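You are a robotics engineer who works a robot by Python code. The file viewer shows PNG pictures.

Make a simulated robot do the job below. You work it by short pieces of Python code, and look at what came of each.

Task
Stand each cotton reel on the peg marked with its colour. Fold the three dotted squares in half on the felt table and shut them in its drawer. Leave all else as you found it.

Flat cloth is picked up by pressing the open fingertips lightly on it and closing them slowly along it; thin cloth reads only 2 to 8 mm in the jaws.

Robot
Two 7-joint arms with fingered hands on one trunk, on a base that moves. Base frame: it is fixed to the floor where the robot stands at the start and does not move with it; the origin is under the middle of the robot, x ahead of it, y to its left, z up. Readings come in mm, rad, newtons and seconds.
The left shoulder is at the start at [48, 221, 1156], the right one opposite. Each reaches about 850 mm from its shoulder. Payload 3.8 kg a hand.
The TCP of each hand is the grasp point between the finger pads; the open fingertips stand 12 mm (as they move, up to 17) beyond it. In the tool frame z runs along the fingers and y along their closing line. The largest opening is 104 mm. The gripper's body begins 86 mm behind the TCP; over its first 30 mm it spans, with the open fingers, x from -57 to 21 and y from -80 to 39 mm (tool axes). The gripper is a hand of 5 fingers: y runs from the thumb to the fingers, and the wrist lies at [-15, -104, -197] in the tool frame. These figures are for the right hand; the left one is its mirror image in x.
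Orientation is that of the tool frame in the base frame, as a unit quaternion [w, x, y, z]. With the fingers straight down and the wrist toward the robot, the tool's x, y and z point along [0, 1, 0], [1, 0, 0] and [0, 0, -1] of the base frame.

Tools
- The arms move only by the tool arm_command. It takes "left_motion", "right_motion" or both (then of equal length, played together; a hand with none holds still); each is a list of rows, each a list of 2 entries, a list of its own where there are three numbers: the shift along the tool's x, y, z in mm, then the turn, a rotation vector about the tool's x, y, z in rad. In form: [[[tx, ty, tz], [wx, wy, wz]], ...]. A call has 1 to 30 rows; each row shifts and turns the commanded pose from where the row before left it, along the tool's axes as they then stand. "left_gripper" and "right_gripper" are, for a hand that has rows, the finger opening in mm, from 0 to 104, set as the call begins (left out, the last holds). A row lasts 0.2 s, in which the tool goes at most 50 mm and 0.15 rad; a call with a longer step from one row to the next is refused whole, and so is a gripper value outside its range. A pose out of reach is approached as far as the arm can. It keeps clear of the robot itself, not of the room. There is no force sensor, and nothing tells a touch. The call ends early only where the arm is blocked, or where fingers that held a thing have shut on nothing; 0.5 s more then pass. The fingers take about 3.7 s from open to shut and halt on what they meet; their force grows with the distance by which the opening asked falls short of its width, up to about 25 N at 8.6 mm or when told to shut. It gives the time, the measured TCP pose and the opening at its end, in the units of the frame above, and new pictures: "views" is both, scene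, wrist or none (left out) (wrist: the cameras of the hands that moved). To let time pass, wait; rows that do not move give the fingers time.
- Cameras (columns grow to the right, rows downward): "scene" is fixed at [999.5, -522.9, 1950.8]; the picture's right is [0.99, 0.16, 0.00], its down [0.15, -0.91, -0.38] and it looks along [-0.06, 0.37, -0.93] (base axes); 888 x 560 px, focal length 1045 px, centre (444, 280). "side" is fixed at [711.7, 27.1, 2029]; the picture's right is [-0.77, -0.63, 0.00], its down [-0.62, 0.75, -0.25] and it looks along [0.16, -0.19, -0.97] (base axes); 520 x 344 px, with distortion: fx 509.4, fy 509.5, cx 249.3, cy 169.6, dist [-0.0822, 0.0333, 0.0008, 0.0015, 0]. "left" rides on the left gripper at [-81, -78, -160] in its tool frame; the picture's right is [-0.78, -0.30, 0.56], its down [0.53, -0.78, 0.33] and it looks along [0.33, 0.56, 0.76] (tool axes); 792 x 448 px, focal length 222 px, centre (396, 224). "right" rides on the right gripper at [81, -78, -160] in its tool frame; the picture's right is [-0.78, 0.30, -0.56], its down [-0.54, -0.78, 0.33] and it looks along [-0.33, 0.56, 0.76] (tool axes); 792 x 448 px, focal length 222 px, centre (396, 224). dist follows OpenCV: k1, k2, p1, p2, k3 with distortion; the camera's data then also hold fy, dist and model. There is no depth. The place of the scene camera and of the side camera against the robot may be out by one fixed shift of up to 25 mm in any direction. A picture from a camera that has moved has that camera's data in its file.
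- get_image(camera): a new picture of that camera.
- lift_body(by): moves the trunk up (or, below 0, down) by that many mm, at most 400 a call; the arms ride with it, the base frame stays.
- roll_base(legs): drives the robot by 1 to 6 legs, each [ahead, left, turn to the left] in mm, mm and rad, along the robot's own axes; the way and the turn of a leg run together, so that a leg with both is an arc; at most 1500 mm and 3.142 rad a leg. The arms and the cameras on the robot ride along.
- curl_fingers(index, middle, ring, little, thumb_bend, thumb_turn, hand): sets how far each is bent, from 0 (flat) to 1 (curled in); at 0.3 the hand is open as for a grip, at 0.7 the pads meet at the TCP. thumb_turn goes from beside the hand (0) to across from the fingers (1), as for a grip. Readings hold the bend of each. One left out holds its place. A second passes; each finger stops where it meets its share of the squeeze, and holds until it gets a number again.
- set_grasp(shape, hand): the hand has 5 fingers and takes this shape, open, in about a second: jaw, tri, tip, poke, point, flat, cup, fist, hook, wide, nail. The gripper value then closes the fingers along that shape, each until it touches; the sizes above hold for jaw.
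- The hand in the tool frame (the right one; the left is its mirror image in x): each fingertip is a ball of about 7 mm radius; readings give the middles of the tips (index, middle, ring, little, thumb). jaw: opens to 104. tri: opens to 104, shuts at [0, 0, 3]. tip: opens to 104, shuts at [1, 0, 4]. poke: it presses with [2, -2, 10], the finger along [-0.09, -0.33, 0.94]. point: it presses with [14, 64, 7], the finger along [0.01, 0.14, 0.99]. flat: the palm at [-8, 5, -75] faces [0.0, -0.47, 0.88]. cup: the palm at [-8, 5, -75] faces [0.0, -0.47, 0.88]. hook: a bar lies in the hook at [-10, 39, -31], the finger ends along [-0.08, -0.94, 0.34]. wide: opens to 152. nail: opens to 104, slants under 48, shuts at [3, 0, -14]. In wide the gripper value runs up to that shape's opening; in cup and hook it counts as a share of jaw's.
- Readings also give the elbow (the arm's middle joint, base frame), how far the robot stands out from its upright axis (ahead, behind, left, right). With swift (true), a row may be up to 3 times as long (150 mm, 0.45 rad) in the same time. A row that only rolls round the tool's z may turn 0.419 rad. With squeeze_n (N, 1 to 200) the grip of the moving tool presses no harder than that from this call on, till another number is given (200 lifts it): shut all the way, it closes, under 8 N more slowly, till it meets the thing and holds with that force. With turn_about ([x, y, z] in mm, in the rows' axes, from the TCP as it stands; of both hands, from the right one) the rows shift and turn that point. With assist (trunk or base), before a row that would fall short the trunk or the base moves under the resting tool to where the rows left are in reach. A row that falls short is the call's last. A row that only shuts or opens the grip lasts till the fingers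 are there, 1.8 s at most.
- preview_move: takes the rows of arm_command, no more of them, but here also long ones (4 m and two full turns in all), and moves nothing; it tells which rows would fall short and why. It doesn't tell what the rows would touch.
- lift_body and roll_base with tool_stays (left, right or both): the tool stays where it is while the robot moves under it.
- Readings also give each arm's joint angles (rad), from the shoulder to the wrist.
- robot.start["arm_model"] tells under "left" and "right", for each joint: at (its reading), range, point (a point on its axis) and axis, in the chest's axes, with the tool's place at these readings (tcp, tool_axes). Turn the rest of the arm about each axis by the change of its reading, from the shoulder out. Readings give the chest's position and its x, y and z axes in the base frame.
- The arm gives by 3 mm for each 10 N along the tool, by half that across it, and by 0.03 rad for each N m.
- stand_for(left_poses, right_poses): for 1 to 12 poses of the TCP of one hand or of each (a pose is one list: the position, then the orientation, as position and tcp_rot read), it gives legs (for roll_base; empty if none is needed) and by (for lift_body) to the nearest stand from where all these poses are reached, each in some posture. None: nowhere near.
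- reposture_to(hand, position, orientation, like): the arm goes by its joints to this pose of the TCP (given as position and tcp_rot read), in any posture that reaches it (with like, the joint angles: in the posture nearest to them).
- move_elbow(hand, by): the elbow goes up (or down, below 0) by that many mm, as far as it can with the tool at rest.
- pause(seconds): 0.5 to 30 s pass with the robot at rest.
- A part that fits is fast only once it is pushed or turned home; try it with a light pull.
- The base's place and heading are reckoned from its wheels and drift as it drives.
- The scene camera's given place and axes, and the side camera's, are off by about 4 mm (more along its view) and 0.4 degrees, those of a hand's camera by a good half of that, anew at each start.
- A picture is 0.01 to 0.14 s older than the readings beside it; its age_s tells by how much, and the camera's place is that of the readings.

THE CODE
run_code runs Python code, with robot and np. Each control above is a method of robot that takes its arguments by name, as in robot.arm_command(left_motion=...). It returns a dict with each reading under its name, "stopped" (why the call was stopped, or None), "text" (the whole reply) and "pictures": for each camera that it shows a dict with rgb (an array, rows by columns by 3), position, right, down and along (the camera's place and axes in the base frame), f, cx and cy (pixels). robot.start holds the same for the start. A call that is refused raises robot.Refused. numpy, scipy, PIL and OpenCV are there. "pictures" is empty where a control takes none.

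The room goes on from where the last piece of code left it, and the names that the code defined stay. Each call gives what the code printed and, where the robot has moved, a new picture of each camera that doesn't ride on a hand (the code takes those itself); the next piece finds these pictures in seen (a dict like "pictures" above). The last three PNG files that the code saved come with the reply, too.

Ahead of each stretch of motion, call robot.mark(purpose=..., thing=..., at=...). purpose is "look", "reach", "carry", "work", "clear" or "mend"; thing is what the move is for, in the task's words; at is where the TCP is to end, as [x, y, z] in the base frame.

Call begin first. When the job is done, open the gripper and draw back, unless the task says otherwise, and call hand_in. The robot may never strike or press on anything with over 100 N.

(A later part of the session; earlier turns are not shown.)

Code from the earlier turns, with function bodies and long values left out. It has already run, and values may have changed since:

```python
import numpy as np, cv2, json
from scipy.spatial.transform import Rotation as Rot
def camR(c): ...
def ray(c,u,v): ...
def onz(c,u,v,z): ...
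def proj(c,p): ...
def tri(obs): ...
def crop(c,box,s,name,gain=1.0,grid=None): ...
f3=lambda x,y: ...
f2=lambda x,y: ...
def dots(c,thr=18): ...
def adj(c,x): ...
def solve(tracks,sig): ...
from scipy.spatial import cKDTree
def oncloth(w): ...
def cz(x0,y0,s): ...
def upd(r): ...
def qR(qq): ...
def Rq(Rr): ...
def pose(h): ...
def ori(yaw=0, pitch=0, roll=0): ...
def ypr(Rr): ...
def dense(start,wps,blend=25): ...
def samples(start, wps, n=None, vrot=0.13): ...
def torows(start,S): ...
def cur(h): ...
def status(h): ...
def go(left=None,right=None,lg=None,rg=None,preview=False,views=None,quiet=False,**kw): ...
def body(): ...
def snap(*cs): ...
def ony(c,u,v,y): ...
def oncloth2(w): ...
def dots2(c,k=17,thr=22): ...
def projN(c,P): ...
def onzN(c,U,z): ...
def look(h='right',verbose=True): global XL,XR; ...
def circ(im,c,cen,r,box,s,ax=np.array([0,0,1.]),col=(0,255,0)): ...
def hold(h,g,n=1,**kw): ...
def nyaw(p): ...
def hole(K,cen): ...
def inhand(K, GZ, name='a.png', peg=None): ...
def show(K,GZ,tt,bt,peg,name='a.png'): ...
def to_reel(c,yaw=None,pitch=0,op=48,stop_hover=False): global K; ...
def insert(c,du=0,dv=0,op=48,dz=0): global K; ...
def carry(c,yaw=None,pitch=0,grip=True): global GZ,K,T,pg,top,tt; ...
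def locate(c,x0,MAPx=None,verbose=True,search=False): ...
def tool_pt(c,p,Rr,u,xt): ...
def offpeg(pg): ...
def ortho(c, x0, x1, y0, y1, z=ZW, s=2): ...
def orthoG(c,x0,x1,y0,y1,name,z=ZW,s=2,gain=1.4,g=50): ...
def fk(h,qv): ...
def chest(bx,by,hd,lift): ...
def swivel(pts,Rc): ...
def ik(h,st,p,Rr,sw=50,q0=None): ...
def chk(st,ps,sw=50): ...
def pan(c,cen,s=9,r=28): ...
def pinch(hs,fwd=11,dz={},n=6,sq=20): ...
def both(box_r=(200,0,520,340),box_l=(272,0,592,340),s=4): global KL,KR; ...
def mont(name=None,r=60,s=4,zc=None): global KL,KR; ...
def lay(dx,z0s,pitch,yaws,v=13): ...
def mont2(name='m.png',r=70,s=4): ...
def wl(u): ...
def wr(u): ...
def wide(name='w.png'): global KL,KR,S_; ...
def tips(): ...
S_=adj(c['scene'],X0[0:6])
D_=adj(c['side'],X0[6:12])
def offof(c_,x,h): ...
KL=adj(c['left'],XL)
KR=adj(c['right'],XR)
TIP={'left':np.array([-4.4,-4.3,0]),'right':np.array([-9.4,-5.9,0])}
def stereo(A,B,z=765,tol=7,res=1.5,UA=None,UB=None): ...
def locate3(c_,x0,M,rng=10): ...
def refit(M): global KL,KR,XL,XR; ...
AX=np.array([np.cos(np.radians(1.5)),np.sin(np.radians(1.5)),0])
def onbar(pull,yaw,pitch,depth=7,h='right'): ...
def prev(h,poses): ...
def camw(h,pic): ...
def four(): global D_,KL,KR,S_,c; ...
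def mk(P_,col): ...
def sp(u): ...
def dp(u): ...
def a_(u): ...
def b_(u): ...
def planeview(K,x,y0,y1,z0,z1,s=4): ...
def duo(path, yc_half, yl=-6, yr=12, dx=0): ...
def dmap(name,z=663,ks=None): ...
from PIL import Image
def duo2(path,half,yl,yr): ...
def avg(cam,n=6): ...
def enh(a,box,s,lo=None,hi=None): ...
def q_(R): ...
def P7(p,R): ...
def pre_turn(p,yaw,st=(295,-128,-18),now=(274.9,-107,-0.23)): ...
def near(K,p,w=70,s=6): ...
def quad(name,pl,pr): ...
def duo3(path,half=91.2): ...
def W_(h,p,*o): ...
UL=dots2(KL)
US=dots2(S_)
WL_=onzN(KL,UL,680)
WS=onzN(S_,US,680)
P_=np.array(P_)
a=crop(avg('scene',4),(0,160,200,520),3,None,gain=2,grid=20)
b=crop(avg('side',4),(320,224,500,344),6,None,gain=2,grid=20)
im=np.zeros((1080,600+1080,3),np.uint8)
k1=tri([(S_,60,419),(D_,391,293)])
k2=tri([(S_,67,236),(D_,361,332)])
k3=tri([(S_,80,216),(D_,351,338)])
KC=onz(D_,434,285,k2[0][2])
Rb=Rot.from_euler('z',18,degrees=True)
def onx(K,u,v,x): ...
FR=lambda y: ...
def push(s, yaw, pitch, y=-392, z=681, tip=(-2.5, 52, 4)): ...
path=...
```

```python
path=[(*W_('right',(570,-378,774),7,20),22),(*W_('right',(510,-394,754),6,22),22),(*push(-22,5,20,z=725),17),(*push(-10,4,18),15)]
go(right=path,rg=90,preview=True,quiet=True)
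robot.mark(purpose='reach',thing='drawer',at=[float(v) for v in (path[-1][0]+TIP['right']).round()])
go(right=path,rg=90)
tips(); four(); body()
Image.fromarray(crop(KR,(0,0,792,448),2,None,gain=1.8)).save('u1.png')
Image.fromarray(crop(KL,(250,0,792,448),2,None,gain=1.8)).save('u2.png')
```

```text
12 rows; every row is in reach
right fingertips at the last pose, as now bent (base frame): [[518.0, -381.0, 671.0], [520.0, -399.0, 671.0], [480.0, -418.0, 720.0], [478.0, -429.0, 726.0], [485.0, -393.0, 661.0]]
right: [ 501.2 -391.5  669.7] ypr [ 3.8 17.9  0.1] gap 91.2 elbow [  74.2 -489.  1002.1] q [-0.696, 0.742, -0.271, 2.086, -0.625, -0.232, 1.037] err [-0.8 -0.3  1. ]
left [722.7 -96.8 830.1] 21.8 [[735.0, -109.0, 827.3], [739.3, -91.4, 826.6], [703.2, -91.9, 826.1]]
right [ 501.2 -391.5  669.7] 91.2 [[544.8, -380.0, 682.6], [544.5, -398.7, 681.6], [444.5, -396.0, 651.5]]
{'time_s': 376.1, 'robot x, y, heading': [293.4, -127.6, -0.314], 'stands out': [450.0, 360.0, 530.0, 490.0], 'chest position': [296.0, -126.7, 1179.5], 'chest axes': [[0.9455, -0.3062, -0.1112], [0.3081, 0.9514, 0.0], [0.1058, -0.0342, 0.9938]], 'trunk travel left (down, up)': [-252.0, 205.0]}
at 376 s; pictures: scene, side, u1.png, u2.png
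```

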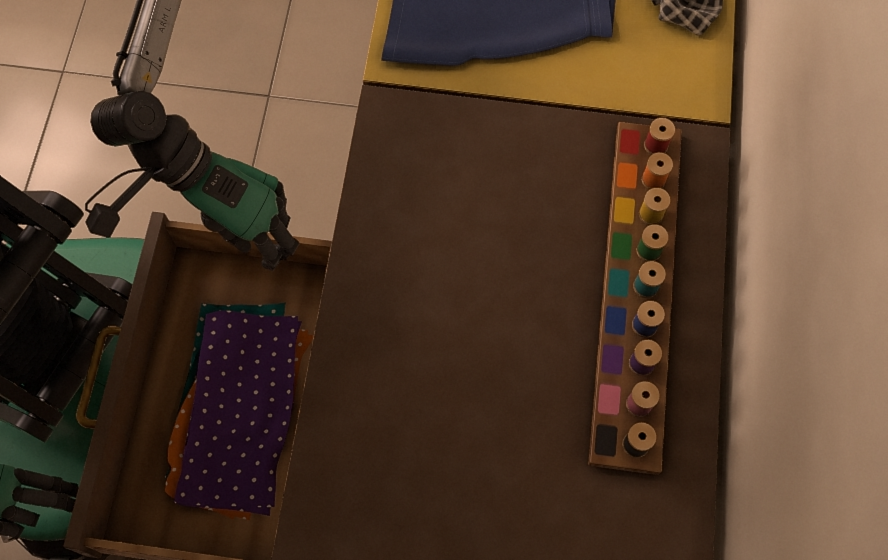

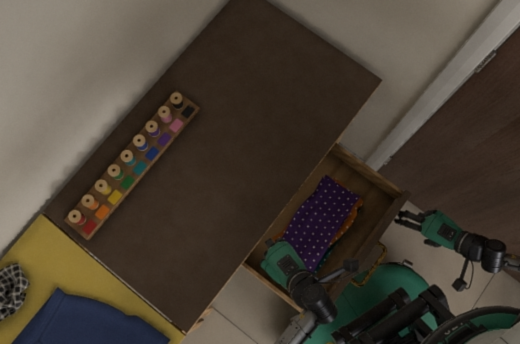

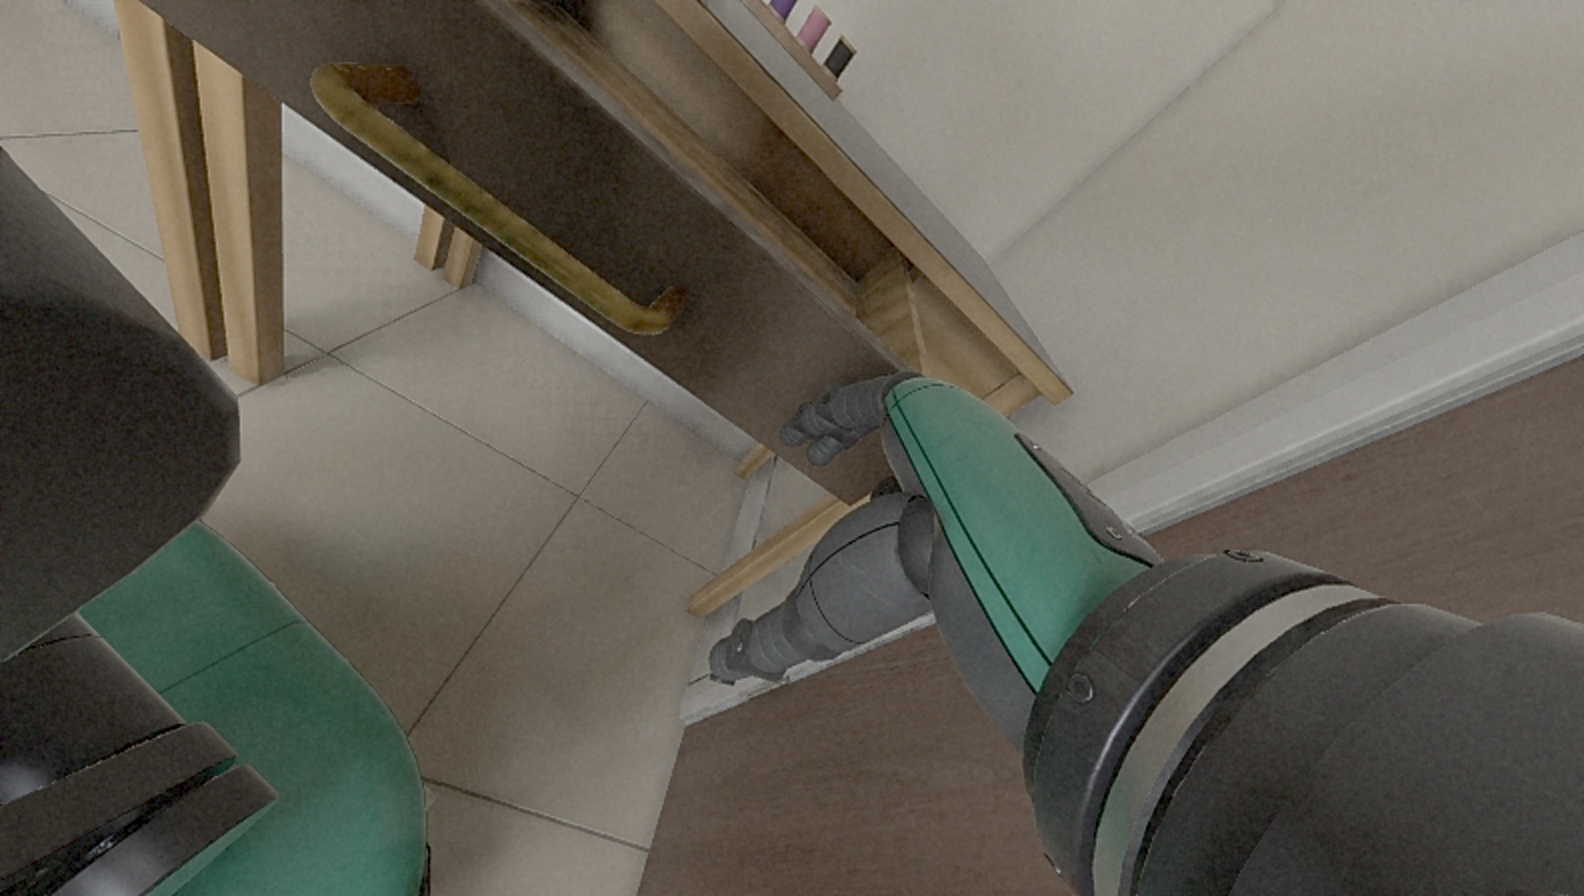

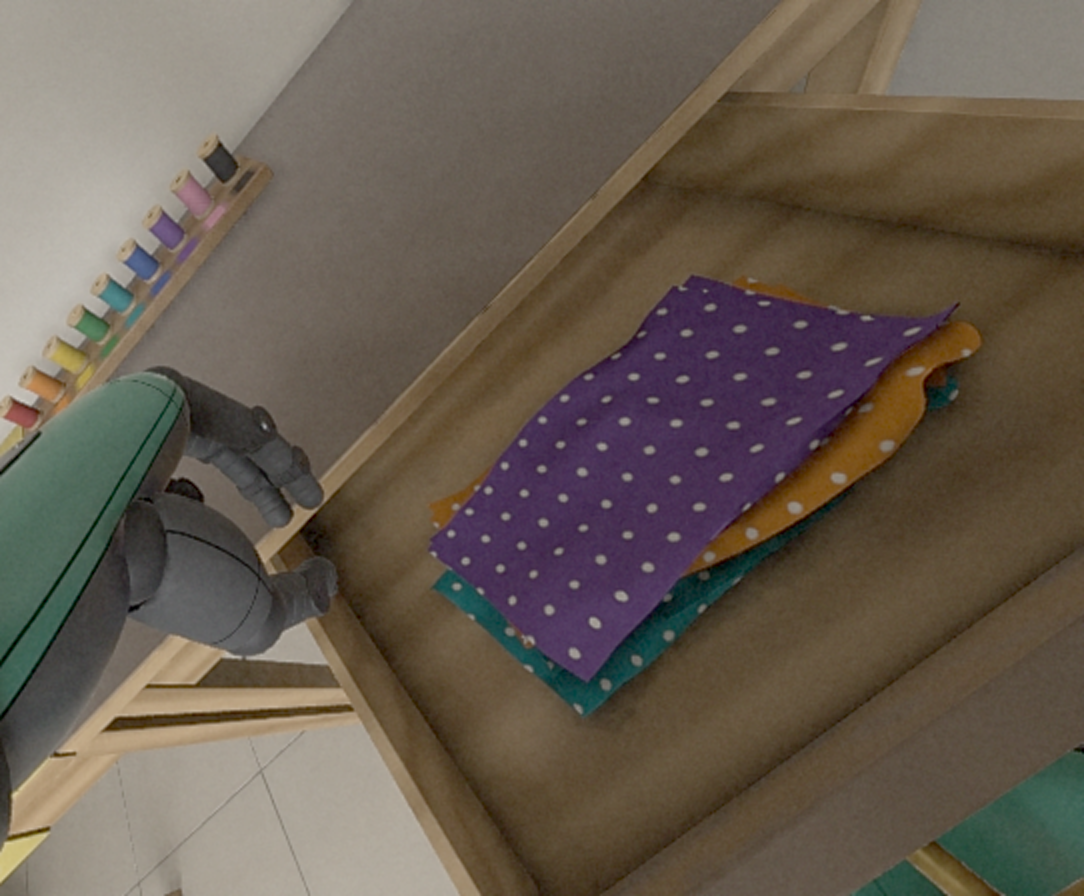

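```python
path=[(*push(4,4,18),5),(*push(24,4,18),10),(*push(120,3,20),16),(*push(205,2,24),16),(*push(228,2,25),11)]
robot.mark(purpose='work',thing='drawer',at=[float(v) for v in (push(256,2,26)[0]+TIP['right']).round()])
go(right=path,preview=True,quiet=True)
go(right=path)
tips(); four()
Image.fromarray(crop(KR,(0,0,792,448),2,None,gain=1.8)).save('v1.png')
Image.fromarray(crop(KL,(250,0,792,448),2,None,gain=1.8)).save('v2.png')
Image.fromarray(np.vstack([orthoG(K,700,840,-470,-10,None,s=2.6,g=20,z=693.5,gain=1.9) for K in(S_,D_,KL,KR)])).save('v3.png')
```

```text
19 rows; every row is in reach
right fingertips at the last pose, as now bent (base frame): [[791.0, -373.0, 681.0], [791.0, -391.0, 681.0], [712.0, -410.0, 710.0], [709.0, -421.0, 715.0], [695.0, -385.0, 638.0]]
right: [ 739.5 -382.6  662.3] ypr [ 1.9 24.7  0.1] gap 90.9 elbow [ 264.9 -482.   913.9] q [0.176, 0.511, -0.695, 1.557, -0.349, -0.323, 0.901] err [-2.3  0.5 -0.3]
left [722.5 -96.8 830.3] 21.8 [[734.8, -109.0, 827.5], [739.1, -91.4, 826.8], [703.0, -91.9, 826.3]]
right [ 739.5 -382.6  662.3] 90.9 [[781.6, -372.8, 681.2], [780.2, -391.8, 679.9], [685.2, -385.4, 638.4]]
at 380 s; pictures: scene, side, v1.png, v2.png, v3.png
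```

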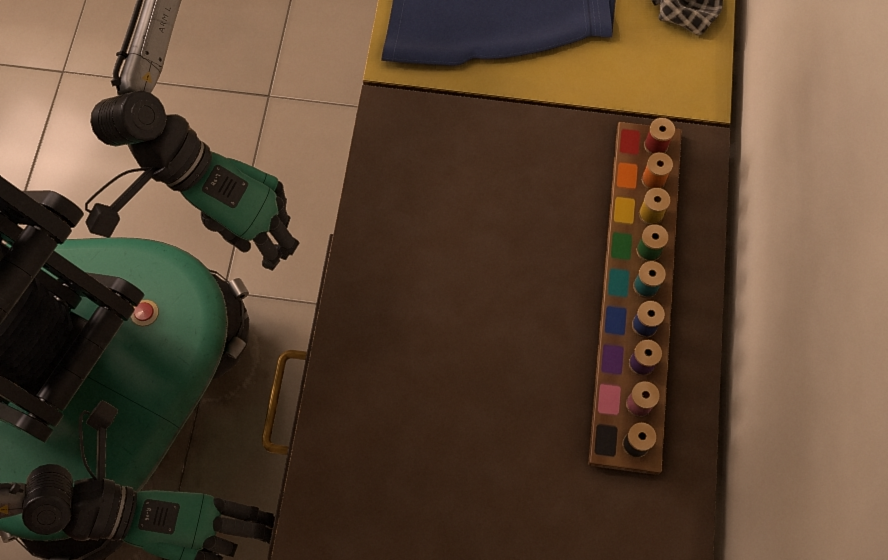

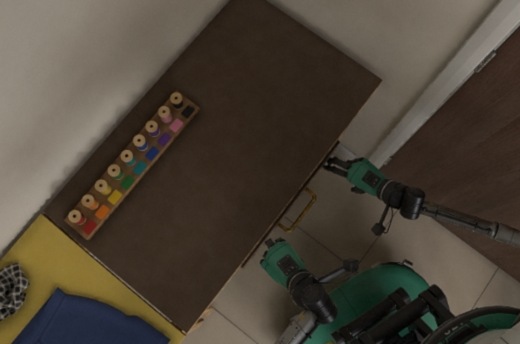

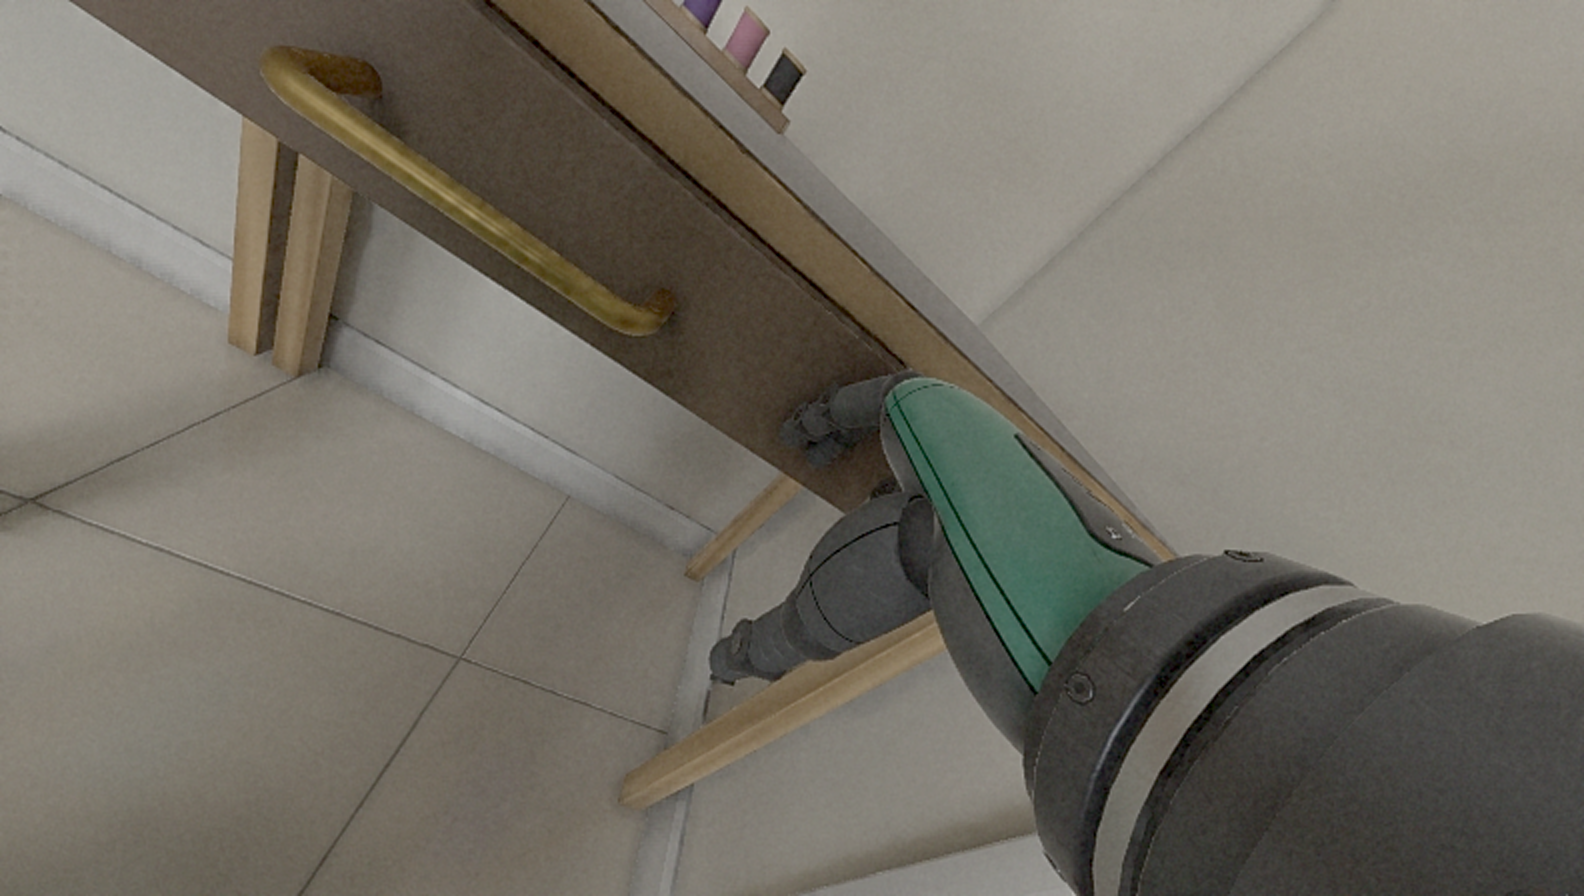

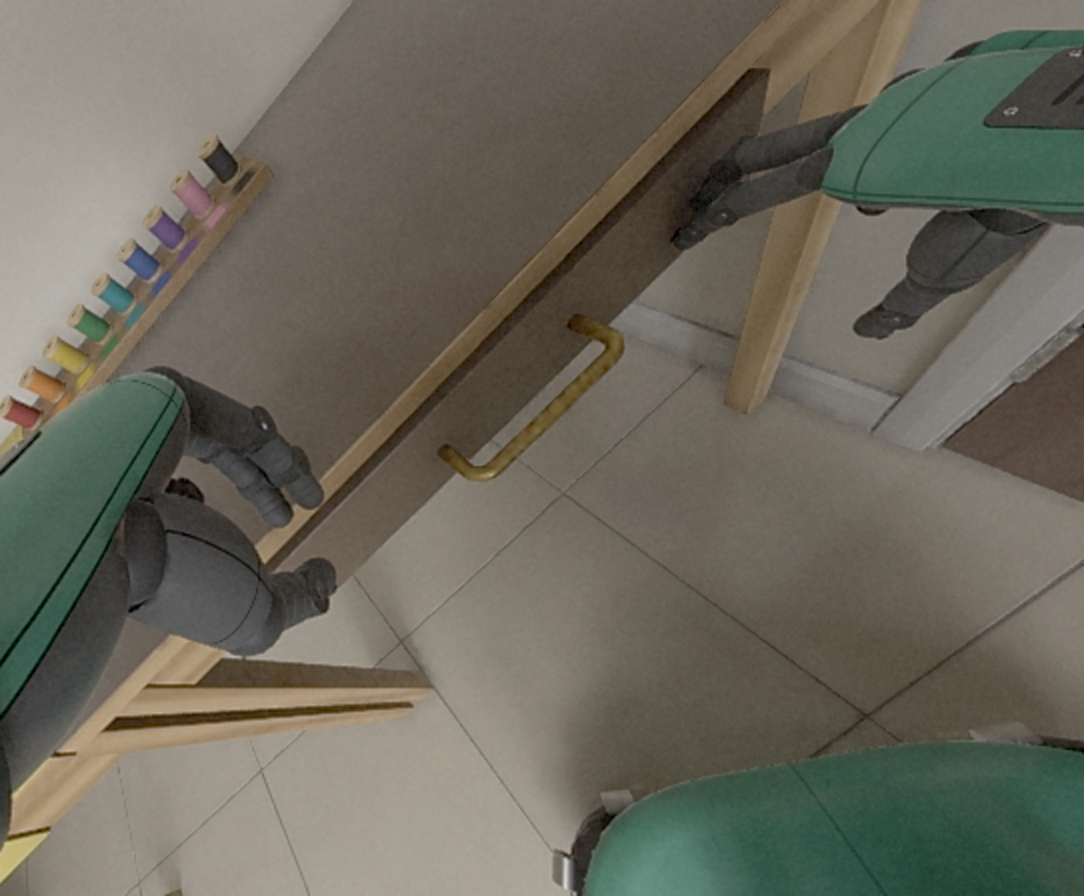

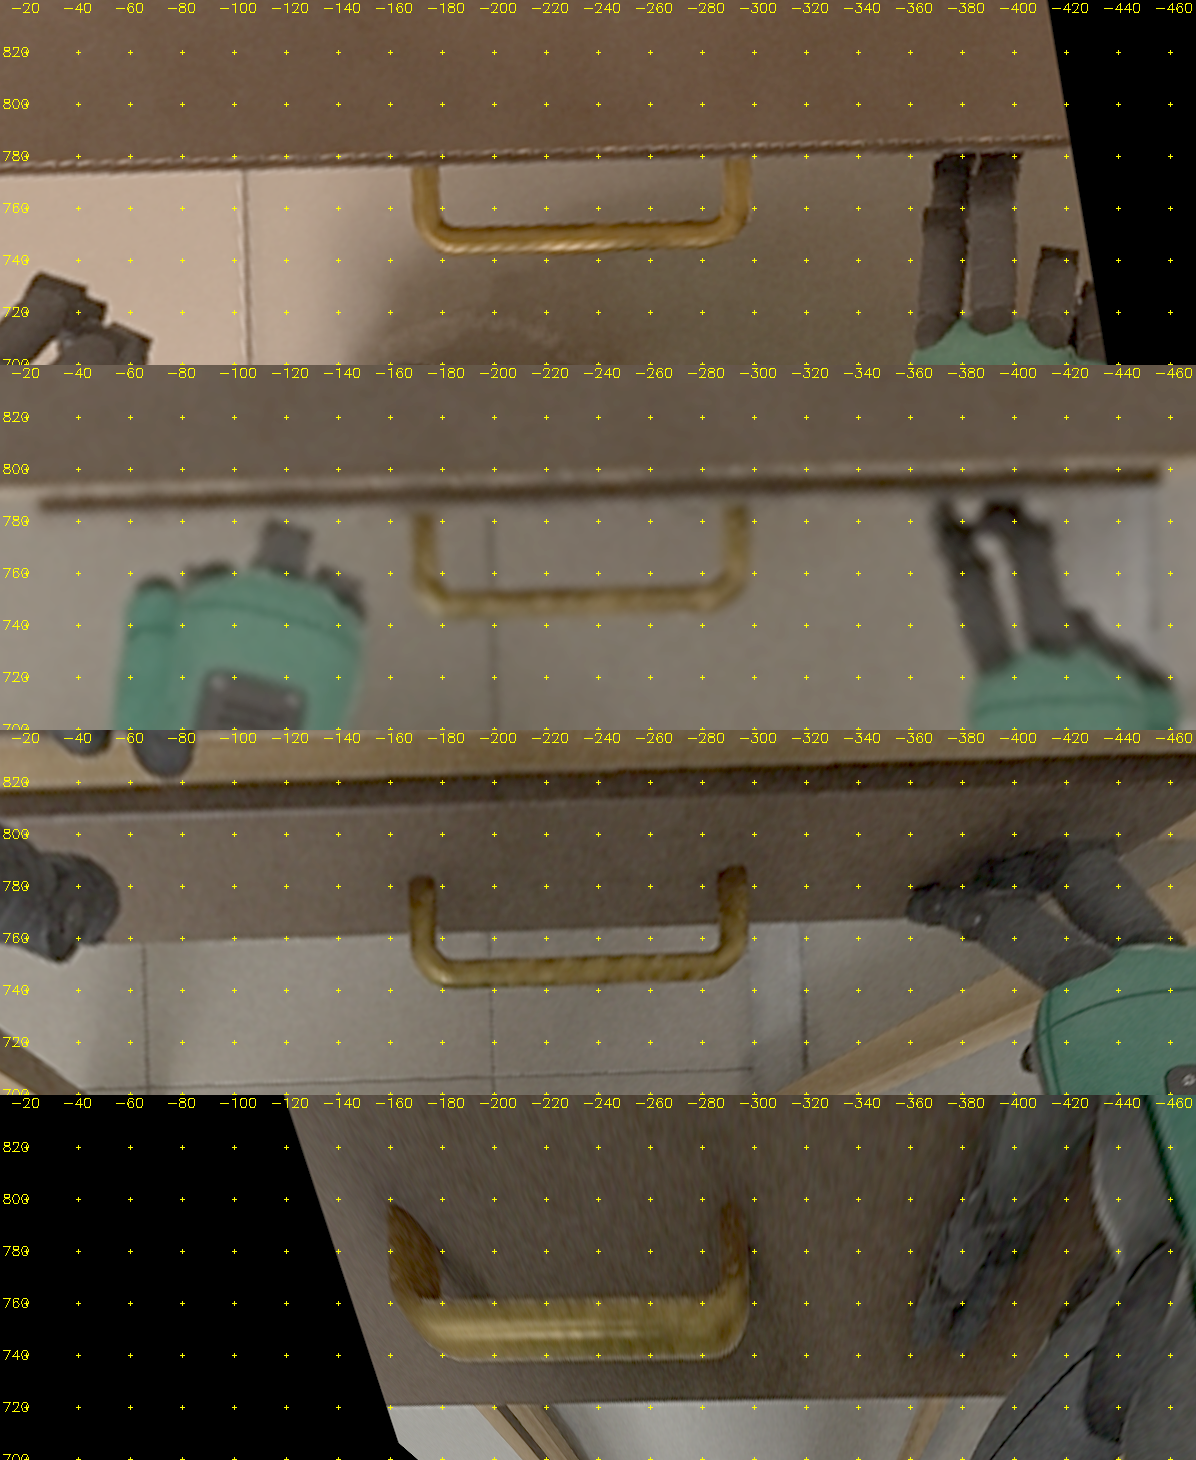

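```python
go(right=[(*push(246,2,26),7),(*push(258.5,2,26),4)])
tips(); four()
P0=robot.start['pictures']; print(P0.keys())
S0=dict(S_); S0['rgb']=P0['scene']['rgb']; D0=dict(D_); D0['rgb']=P0['side']['rgb']
Image.fromarray(np.vstack([orthoG(K,740,820,-330,-140,None,s=5,g=20,z=693.5,gain=1.9) for K in(S0,S_,D0,D_)])).save('w1.png')
Image.fromarray(crop(KL,(250,0,792,448),2,None,gain=1.8)).save('w2.png')
```

```text
right: [ 769.  -382.4  661.8] ypr [ 2.3 26.2 -0. ] gap 91.0 elbow [ 289.  -470.9  910.1] q [0.25, 0.447, -0.7, 1.445, -0.354, -0.276, 0.887] err [-3.6 -0.1  0. ]
left [721.8 -96.9 830.5] 21.8 [[734.1, -109.1, 827.7], [738.4, -91.5, 827.0], [702.3, -92.0, 826.5]]
right [ 769.  -382.4  661.8] 91.0 [[809.6, -373.5, 680.2], [809.3, -391.3, 680.6], [715.4, -385.5, 636.7]]
dict_keys(['scene', 'right', 'left', 'side'])
at 382 s; pictures: scene, side, w1.png, w2.png
```

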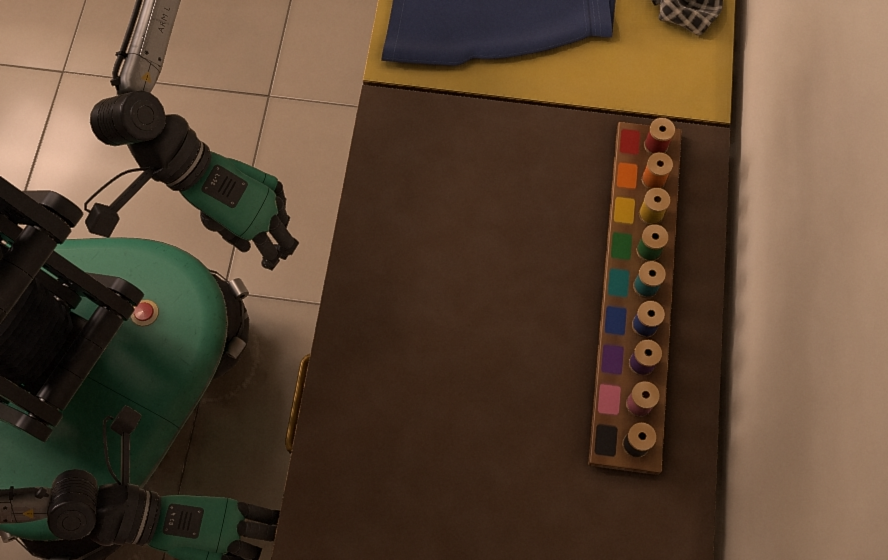

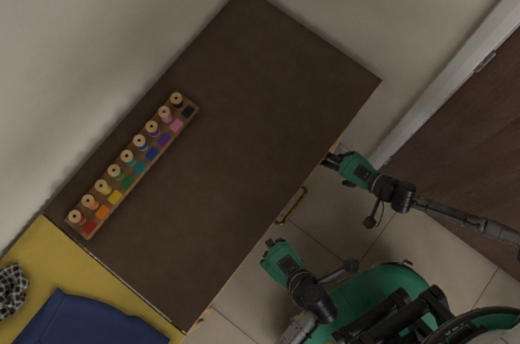

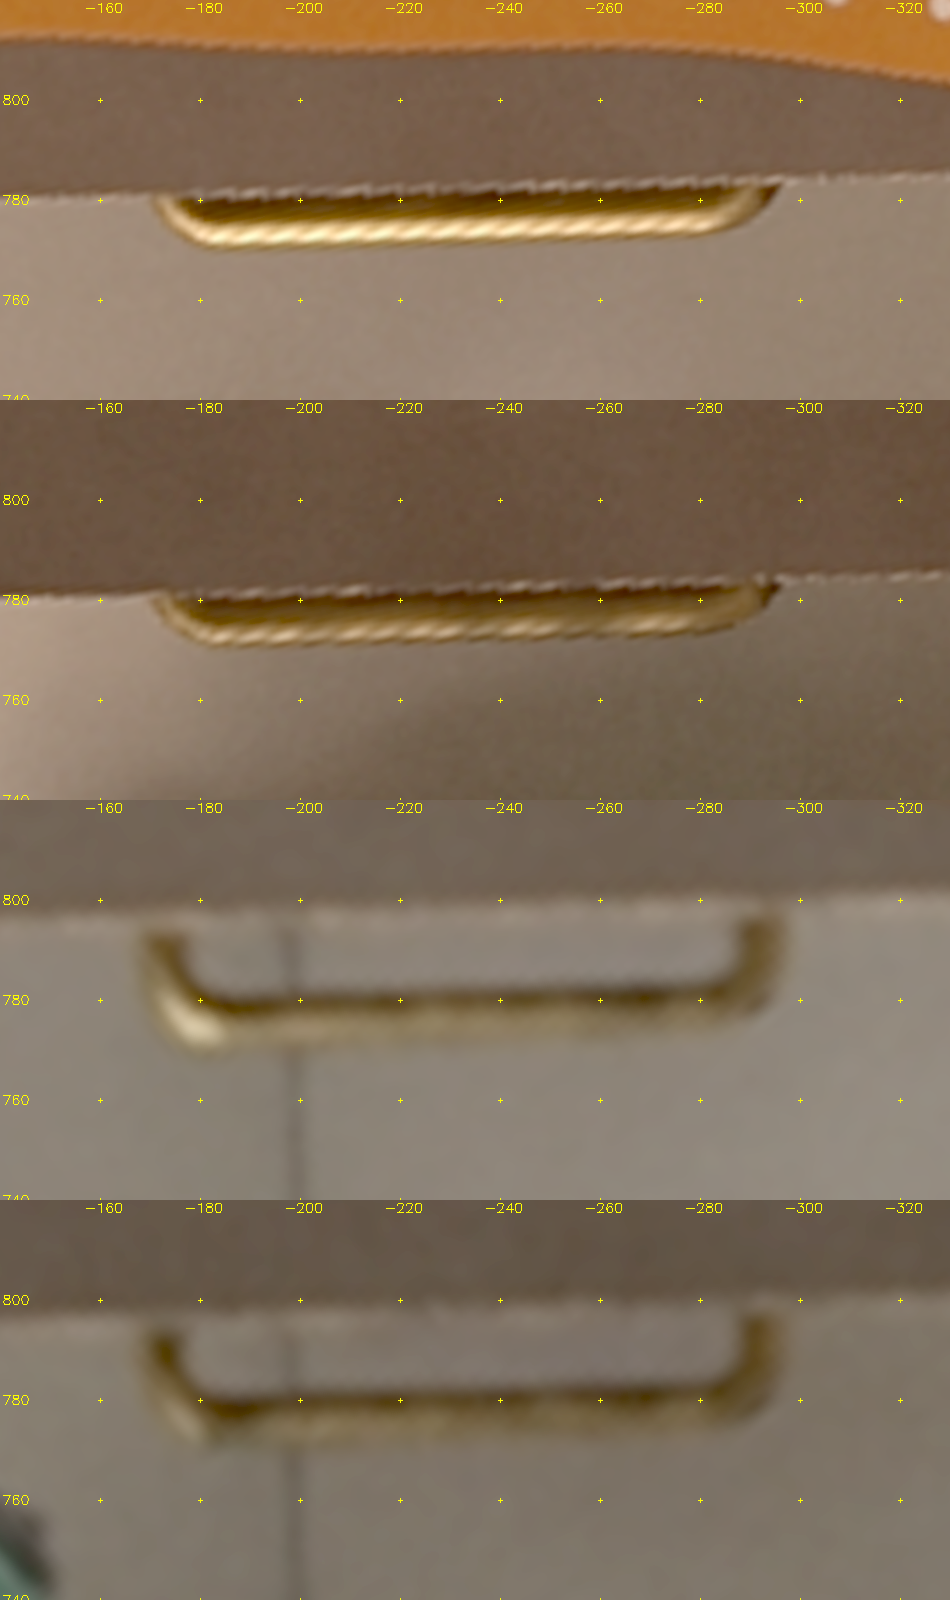

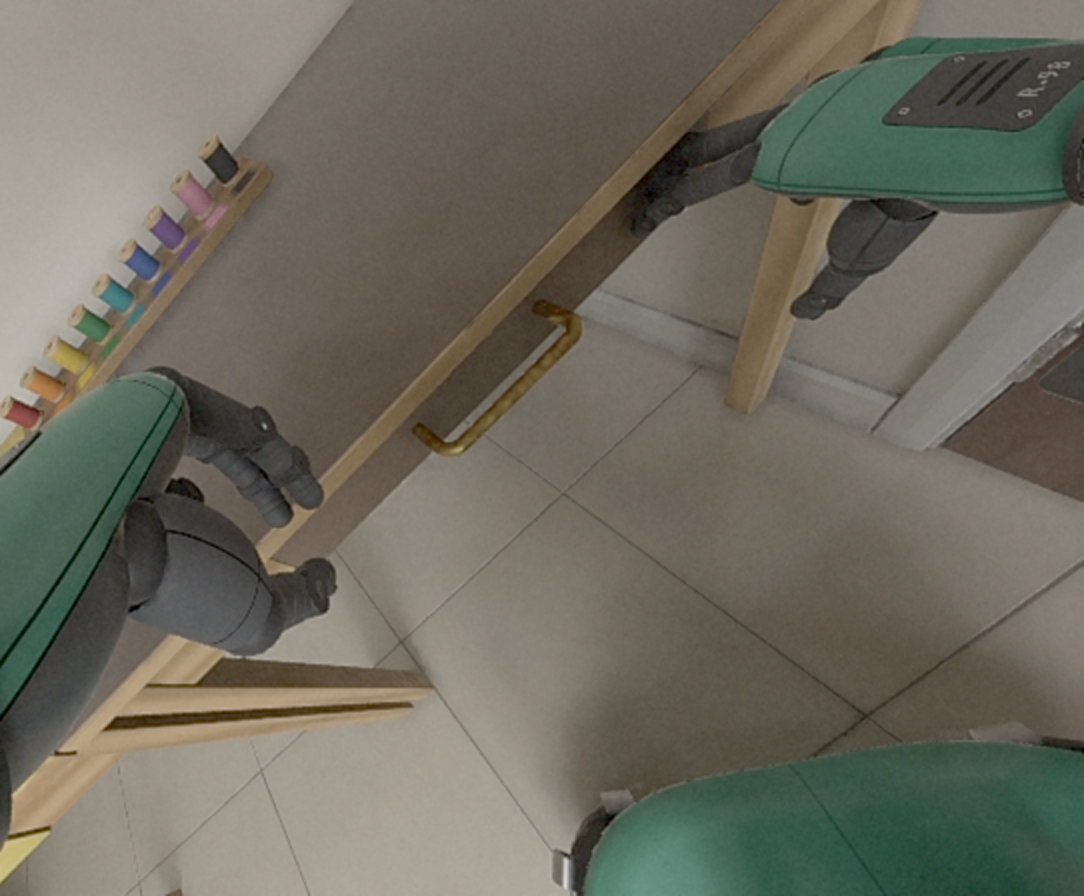

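```python
robot.mark(purpose='clear',thing='drawer',at=[640,-388,690])
A=dict(right=[(*push(235,2,25),9),(*W_('right',(640,-388,690),4,18),18)],left=[(*W_('left',(714,-96,824),-14,3,0),4),(*W_('left',(680,-100,785),-14,0,0),10)])
go(**A,lg=90,rg=90,preview=True,quiet=True)
go(**A,lg=90,rg=90)
four()
Image.fromarray(np.vstack([crop(P0['scene'],(0,0,888,560),1.4,None,gain=1.4),crop(S_,(0,0,888,560),1.4,None,gain=1.4)])).save('x1.png')
Image.fromarray(np.vstack([crop(P0['side'],(0,0,520,344),2.2,None,gain=1.4),crop(D_,(0,0,520,344),2.2,None,gain=1.4)])).save('x2.png')
im=np.zeros((1110,360+1000,3),np.uint8); im[:,:360]=crop(avg('scene',4),(575,110,695,480),3,None,gain=1.4)
a=np.vstack([orthoG(K,740,820,-335,-135,None,s=5,g=20,z=693.5,gain=1.9) for K in(S0,S_)]); im[:800,360:]=a
Image.fromarray(im).save('x3.png')
```

```text
9 rows; every row is in reach
left fingertips at the last pose, as now bent (base frame): [[697.0, -114.0, 782.0], [701.0, -97.0, 782.0], [682.0, -76.0, 842.0], [684.0, -64.0, 848.0], [665.0, -97.0, 783.0]]
right fingertips at the last pose, as now bent (base frame): [[697.0, -374.0, 702.0], [698.0, -392.0, 702.0], [625.0, -413.0, 741.0], [623.0, -424.0, 747.0], [598.0, -390.0, 671.0]]
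left: [ 682.3 -102.   785.2] ypr [-13.9  -0.    0.2] gap 89.1 elbow [ 604.   255.1 1068.1] q [1.025, 1.04, -1.644, 2.344, 0.213, -1.346, 1.606] err [-0.  -1.1  0.2]
right: [ 646.6 -385.9  690.6] ypr [ 3.7 18.1  0.2] gap 91.5 elbow [ 206.1 -539.1  959.1] q [0.014, 0.813, -0.716, 1.934, -0.216, -0.494, 0.92] err [-1.   0.   0.6]
at 384 s; pictures: scene, side, x1.png, x2.png, x3.png
```

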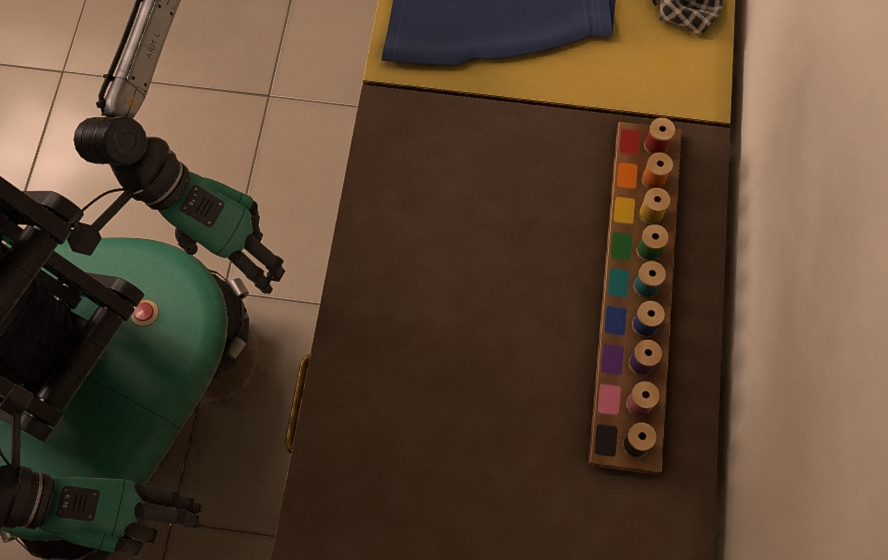

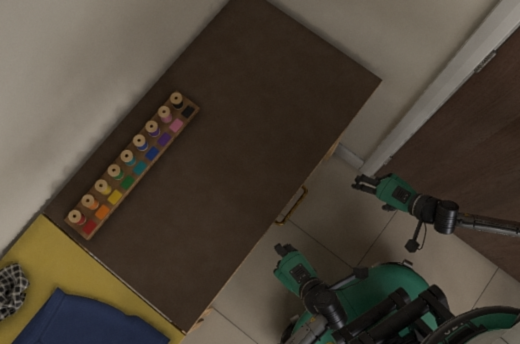

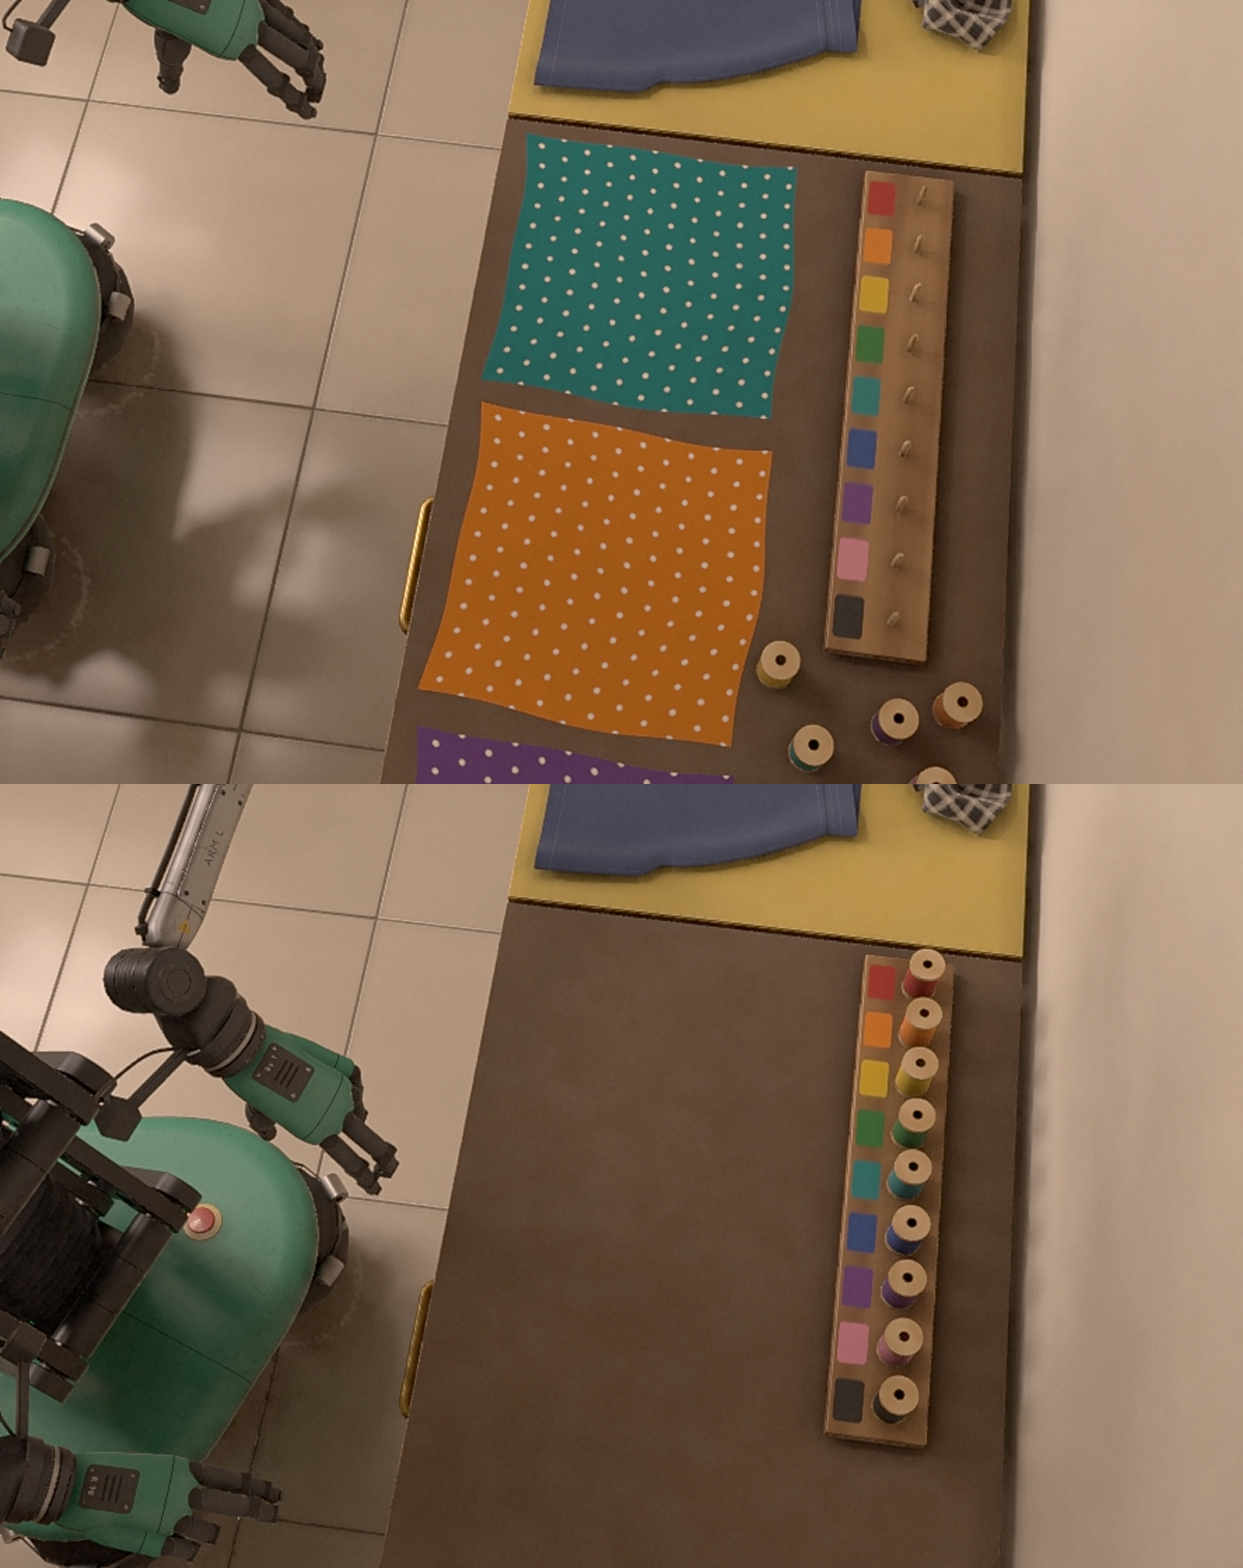

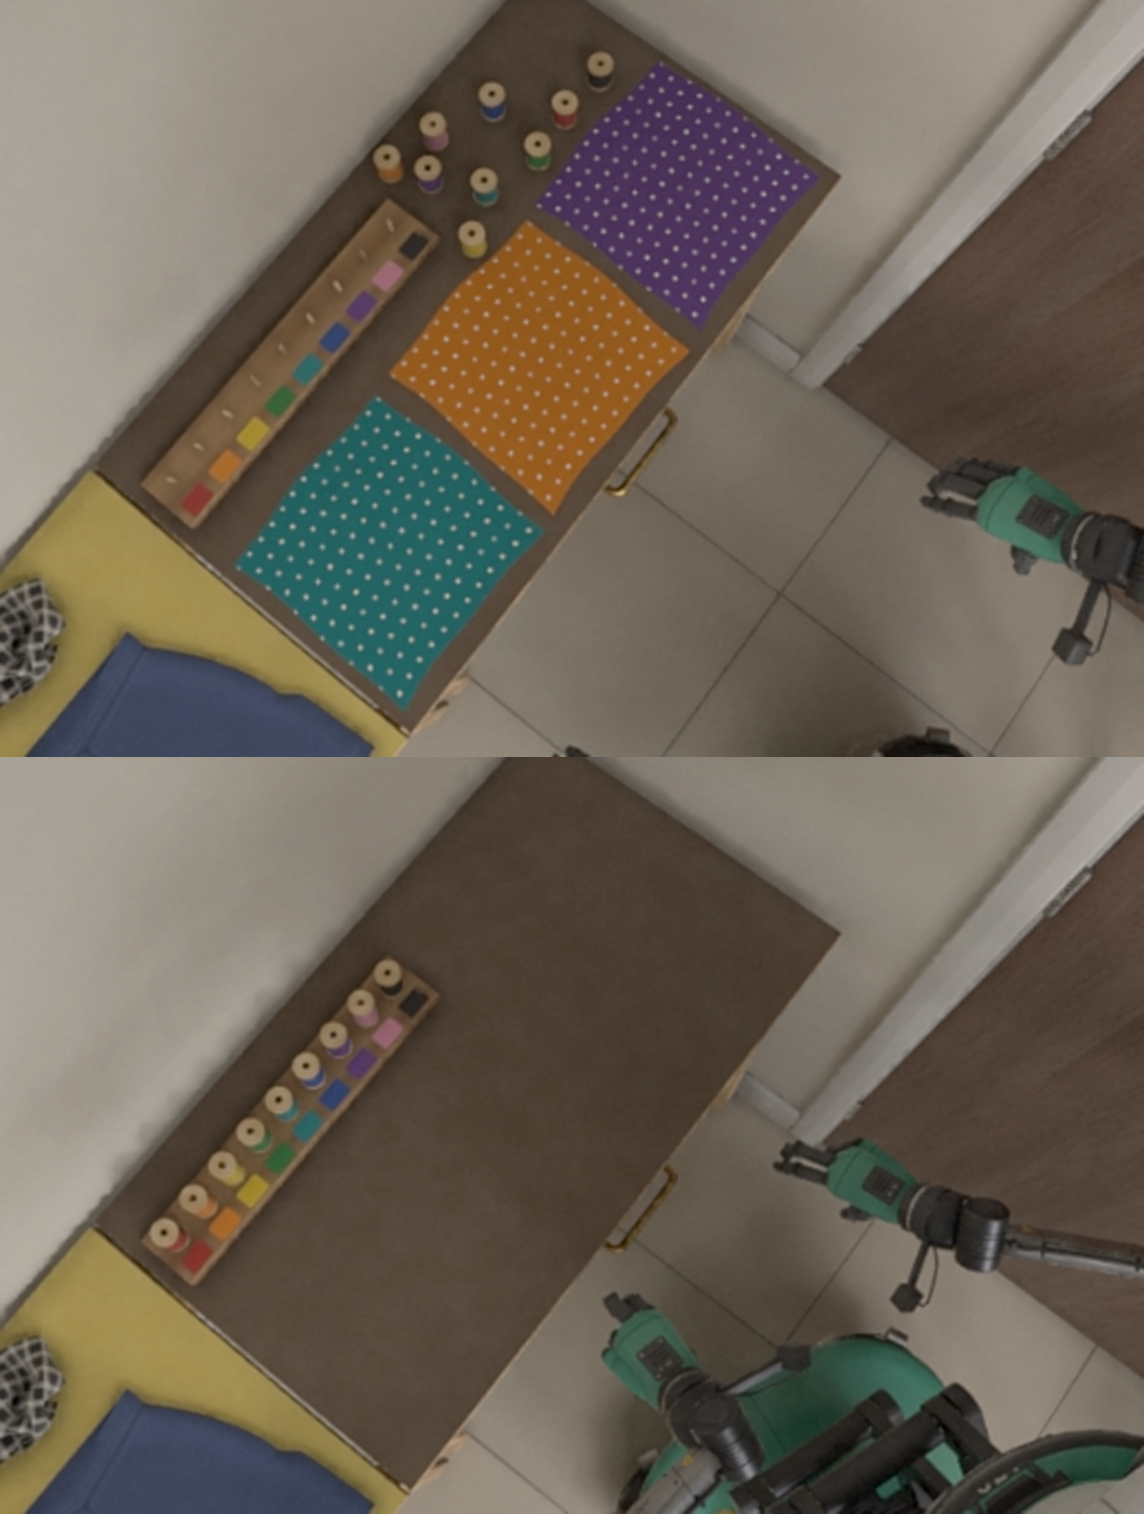

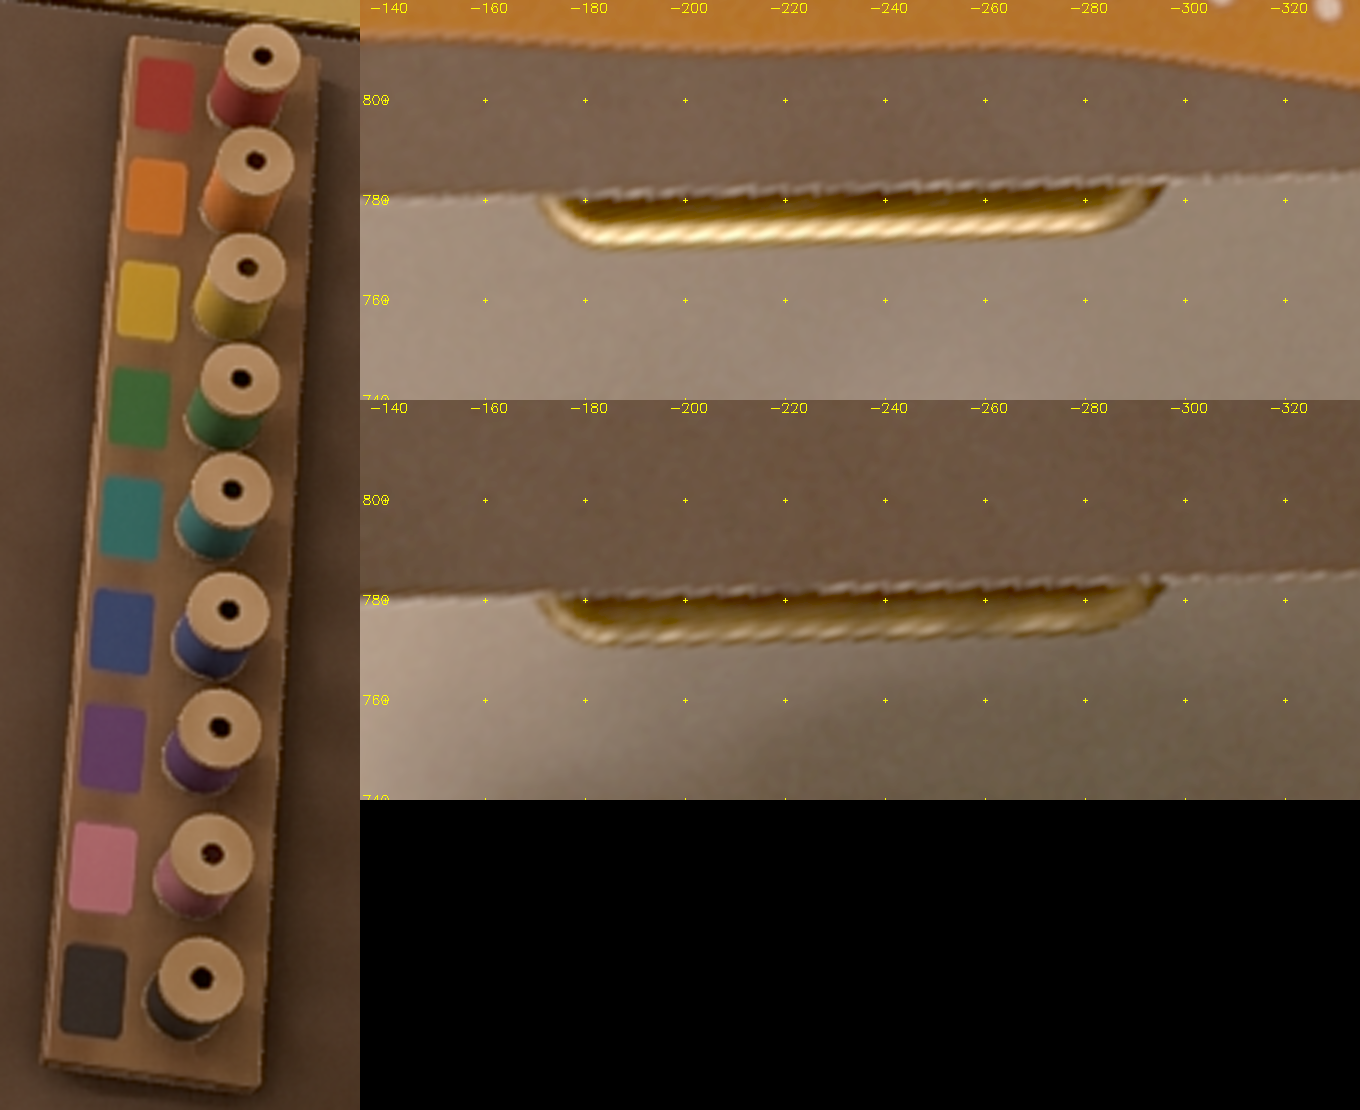

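Request:
hand_in()

```text
Handed in.
```

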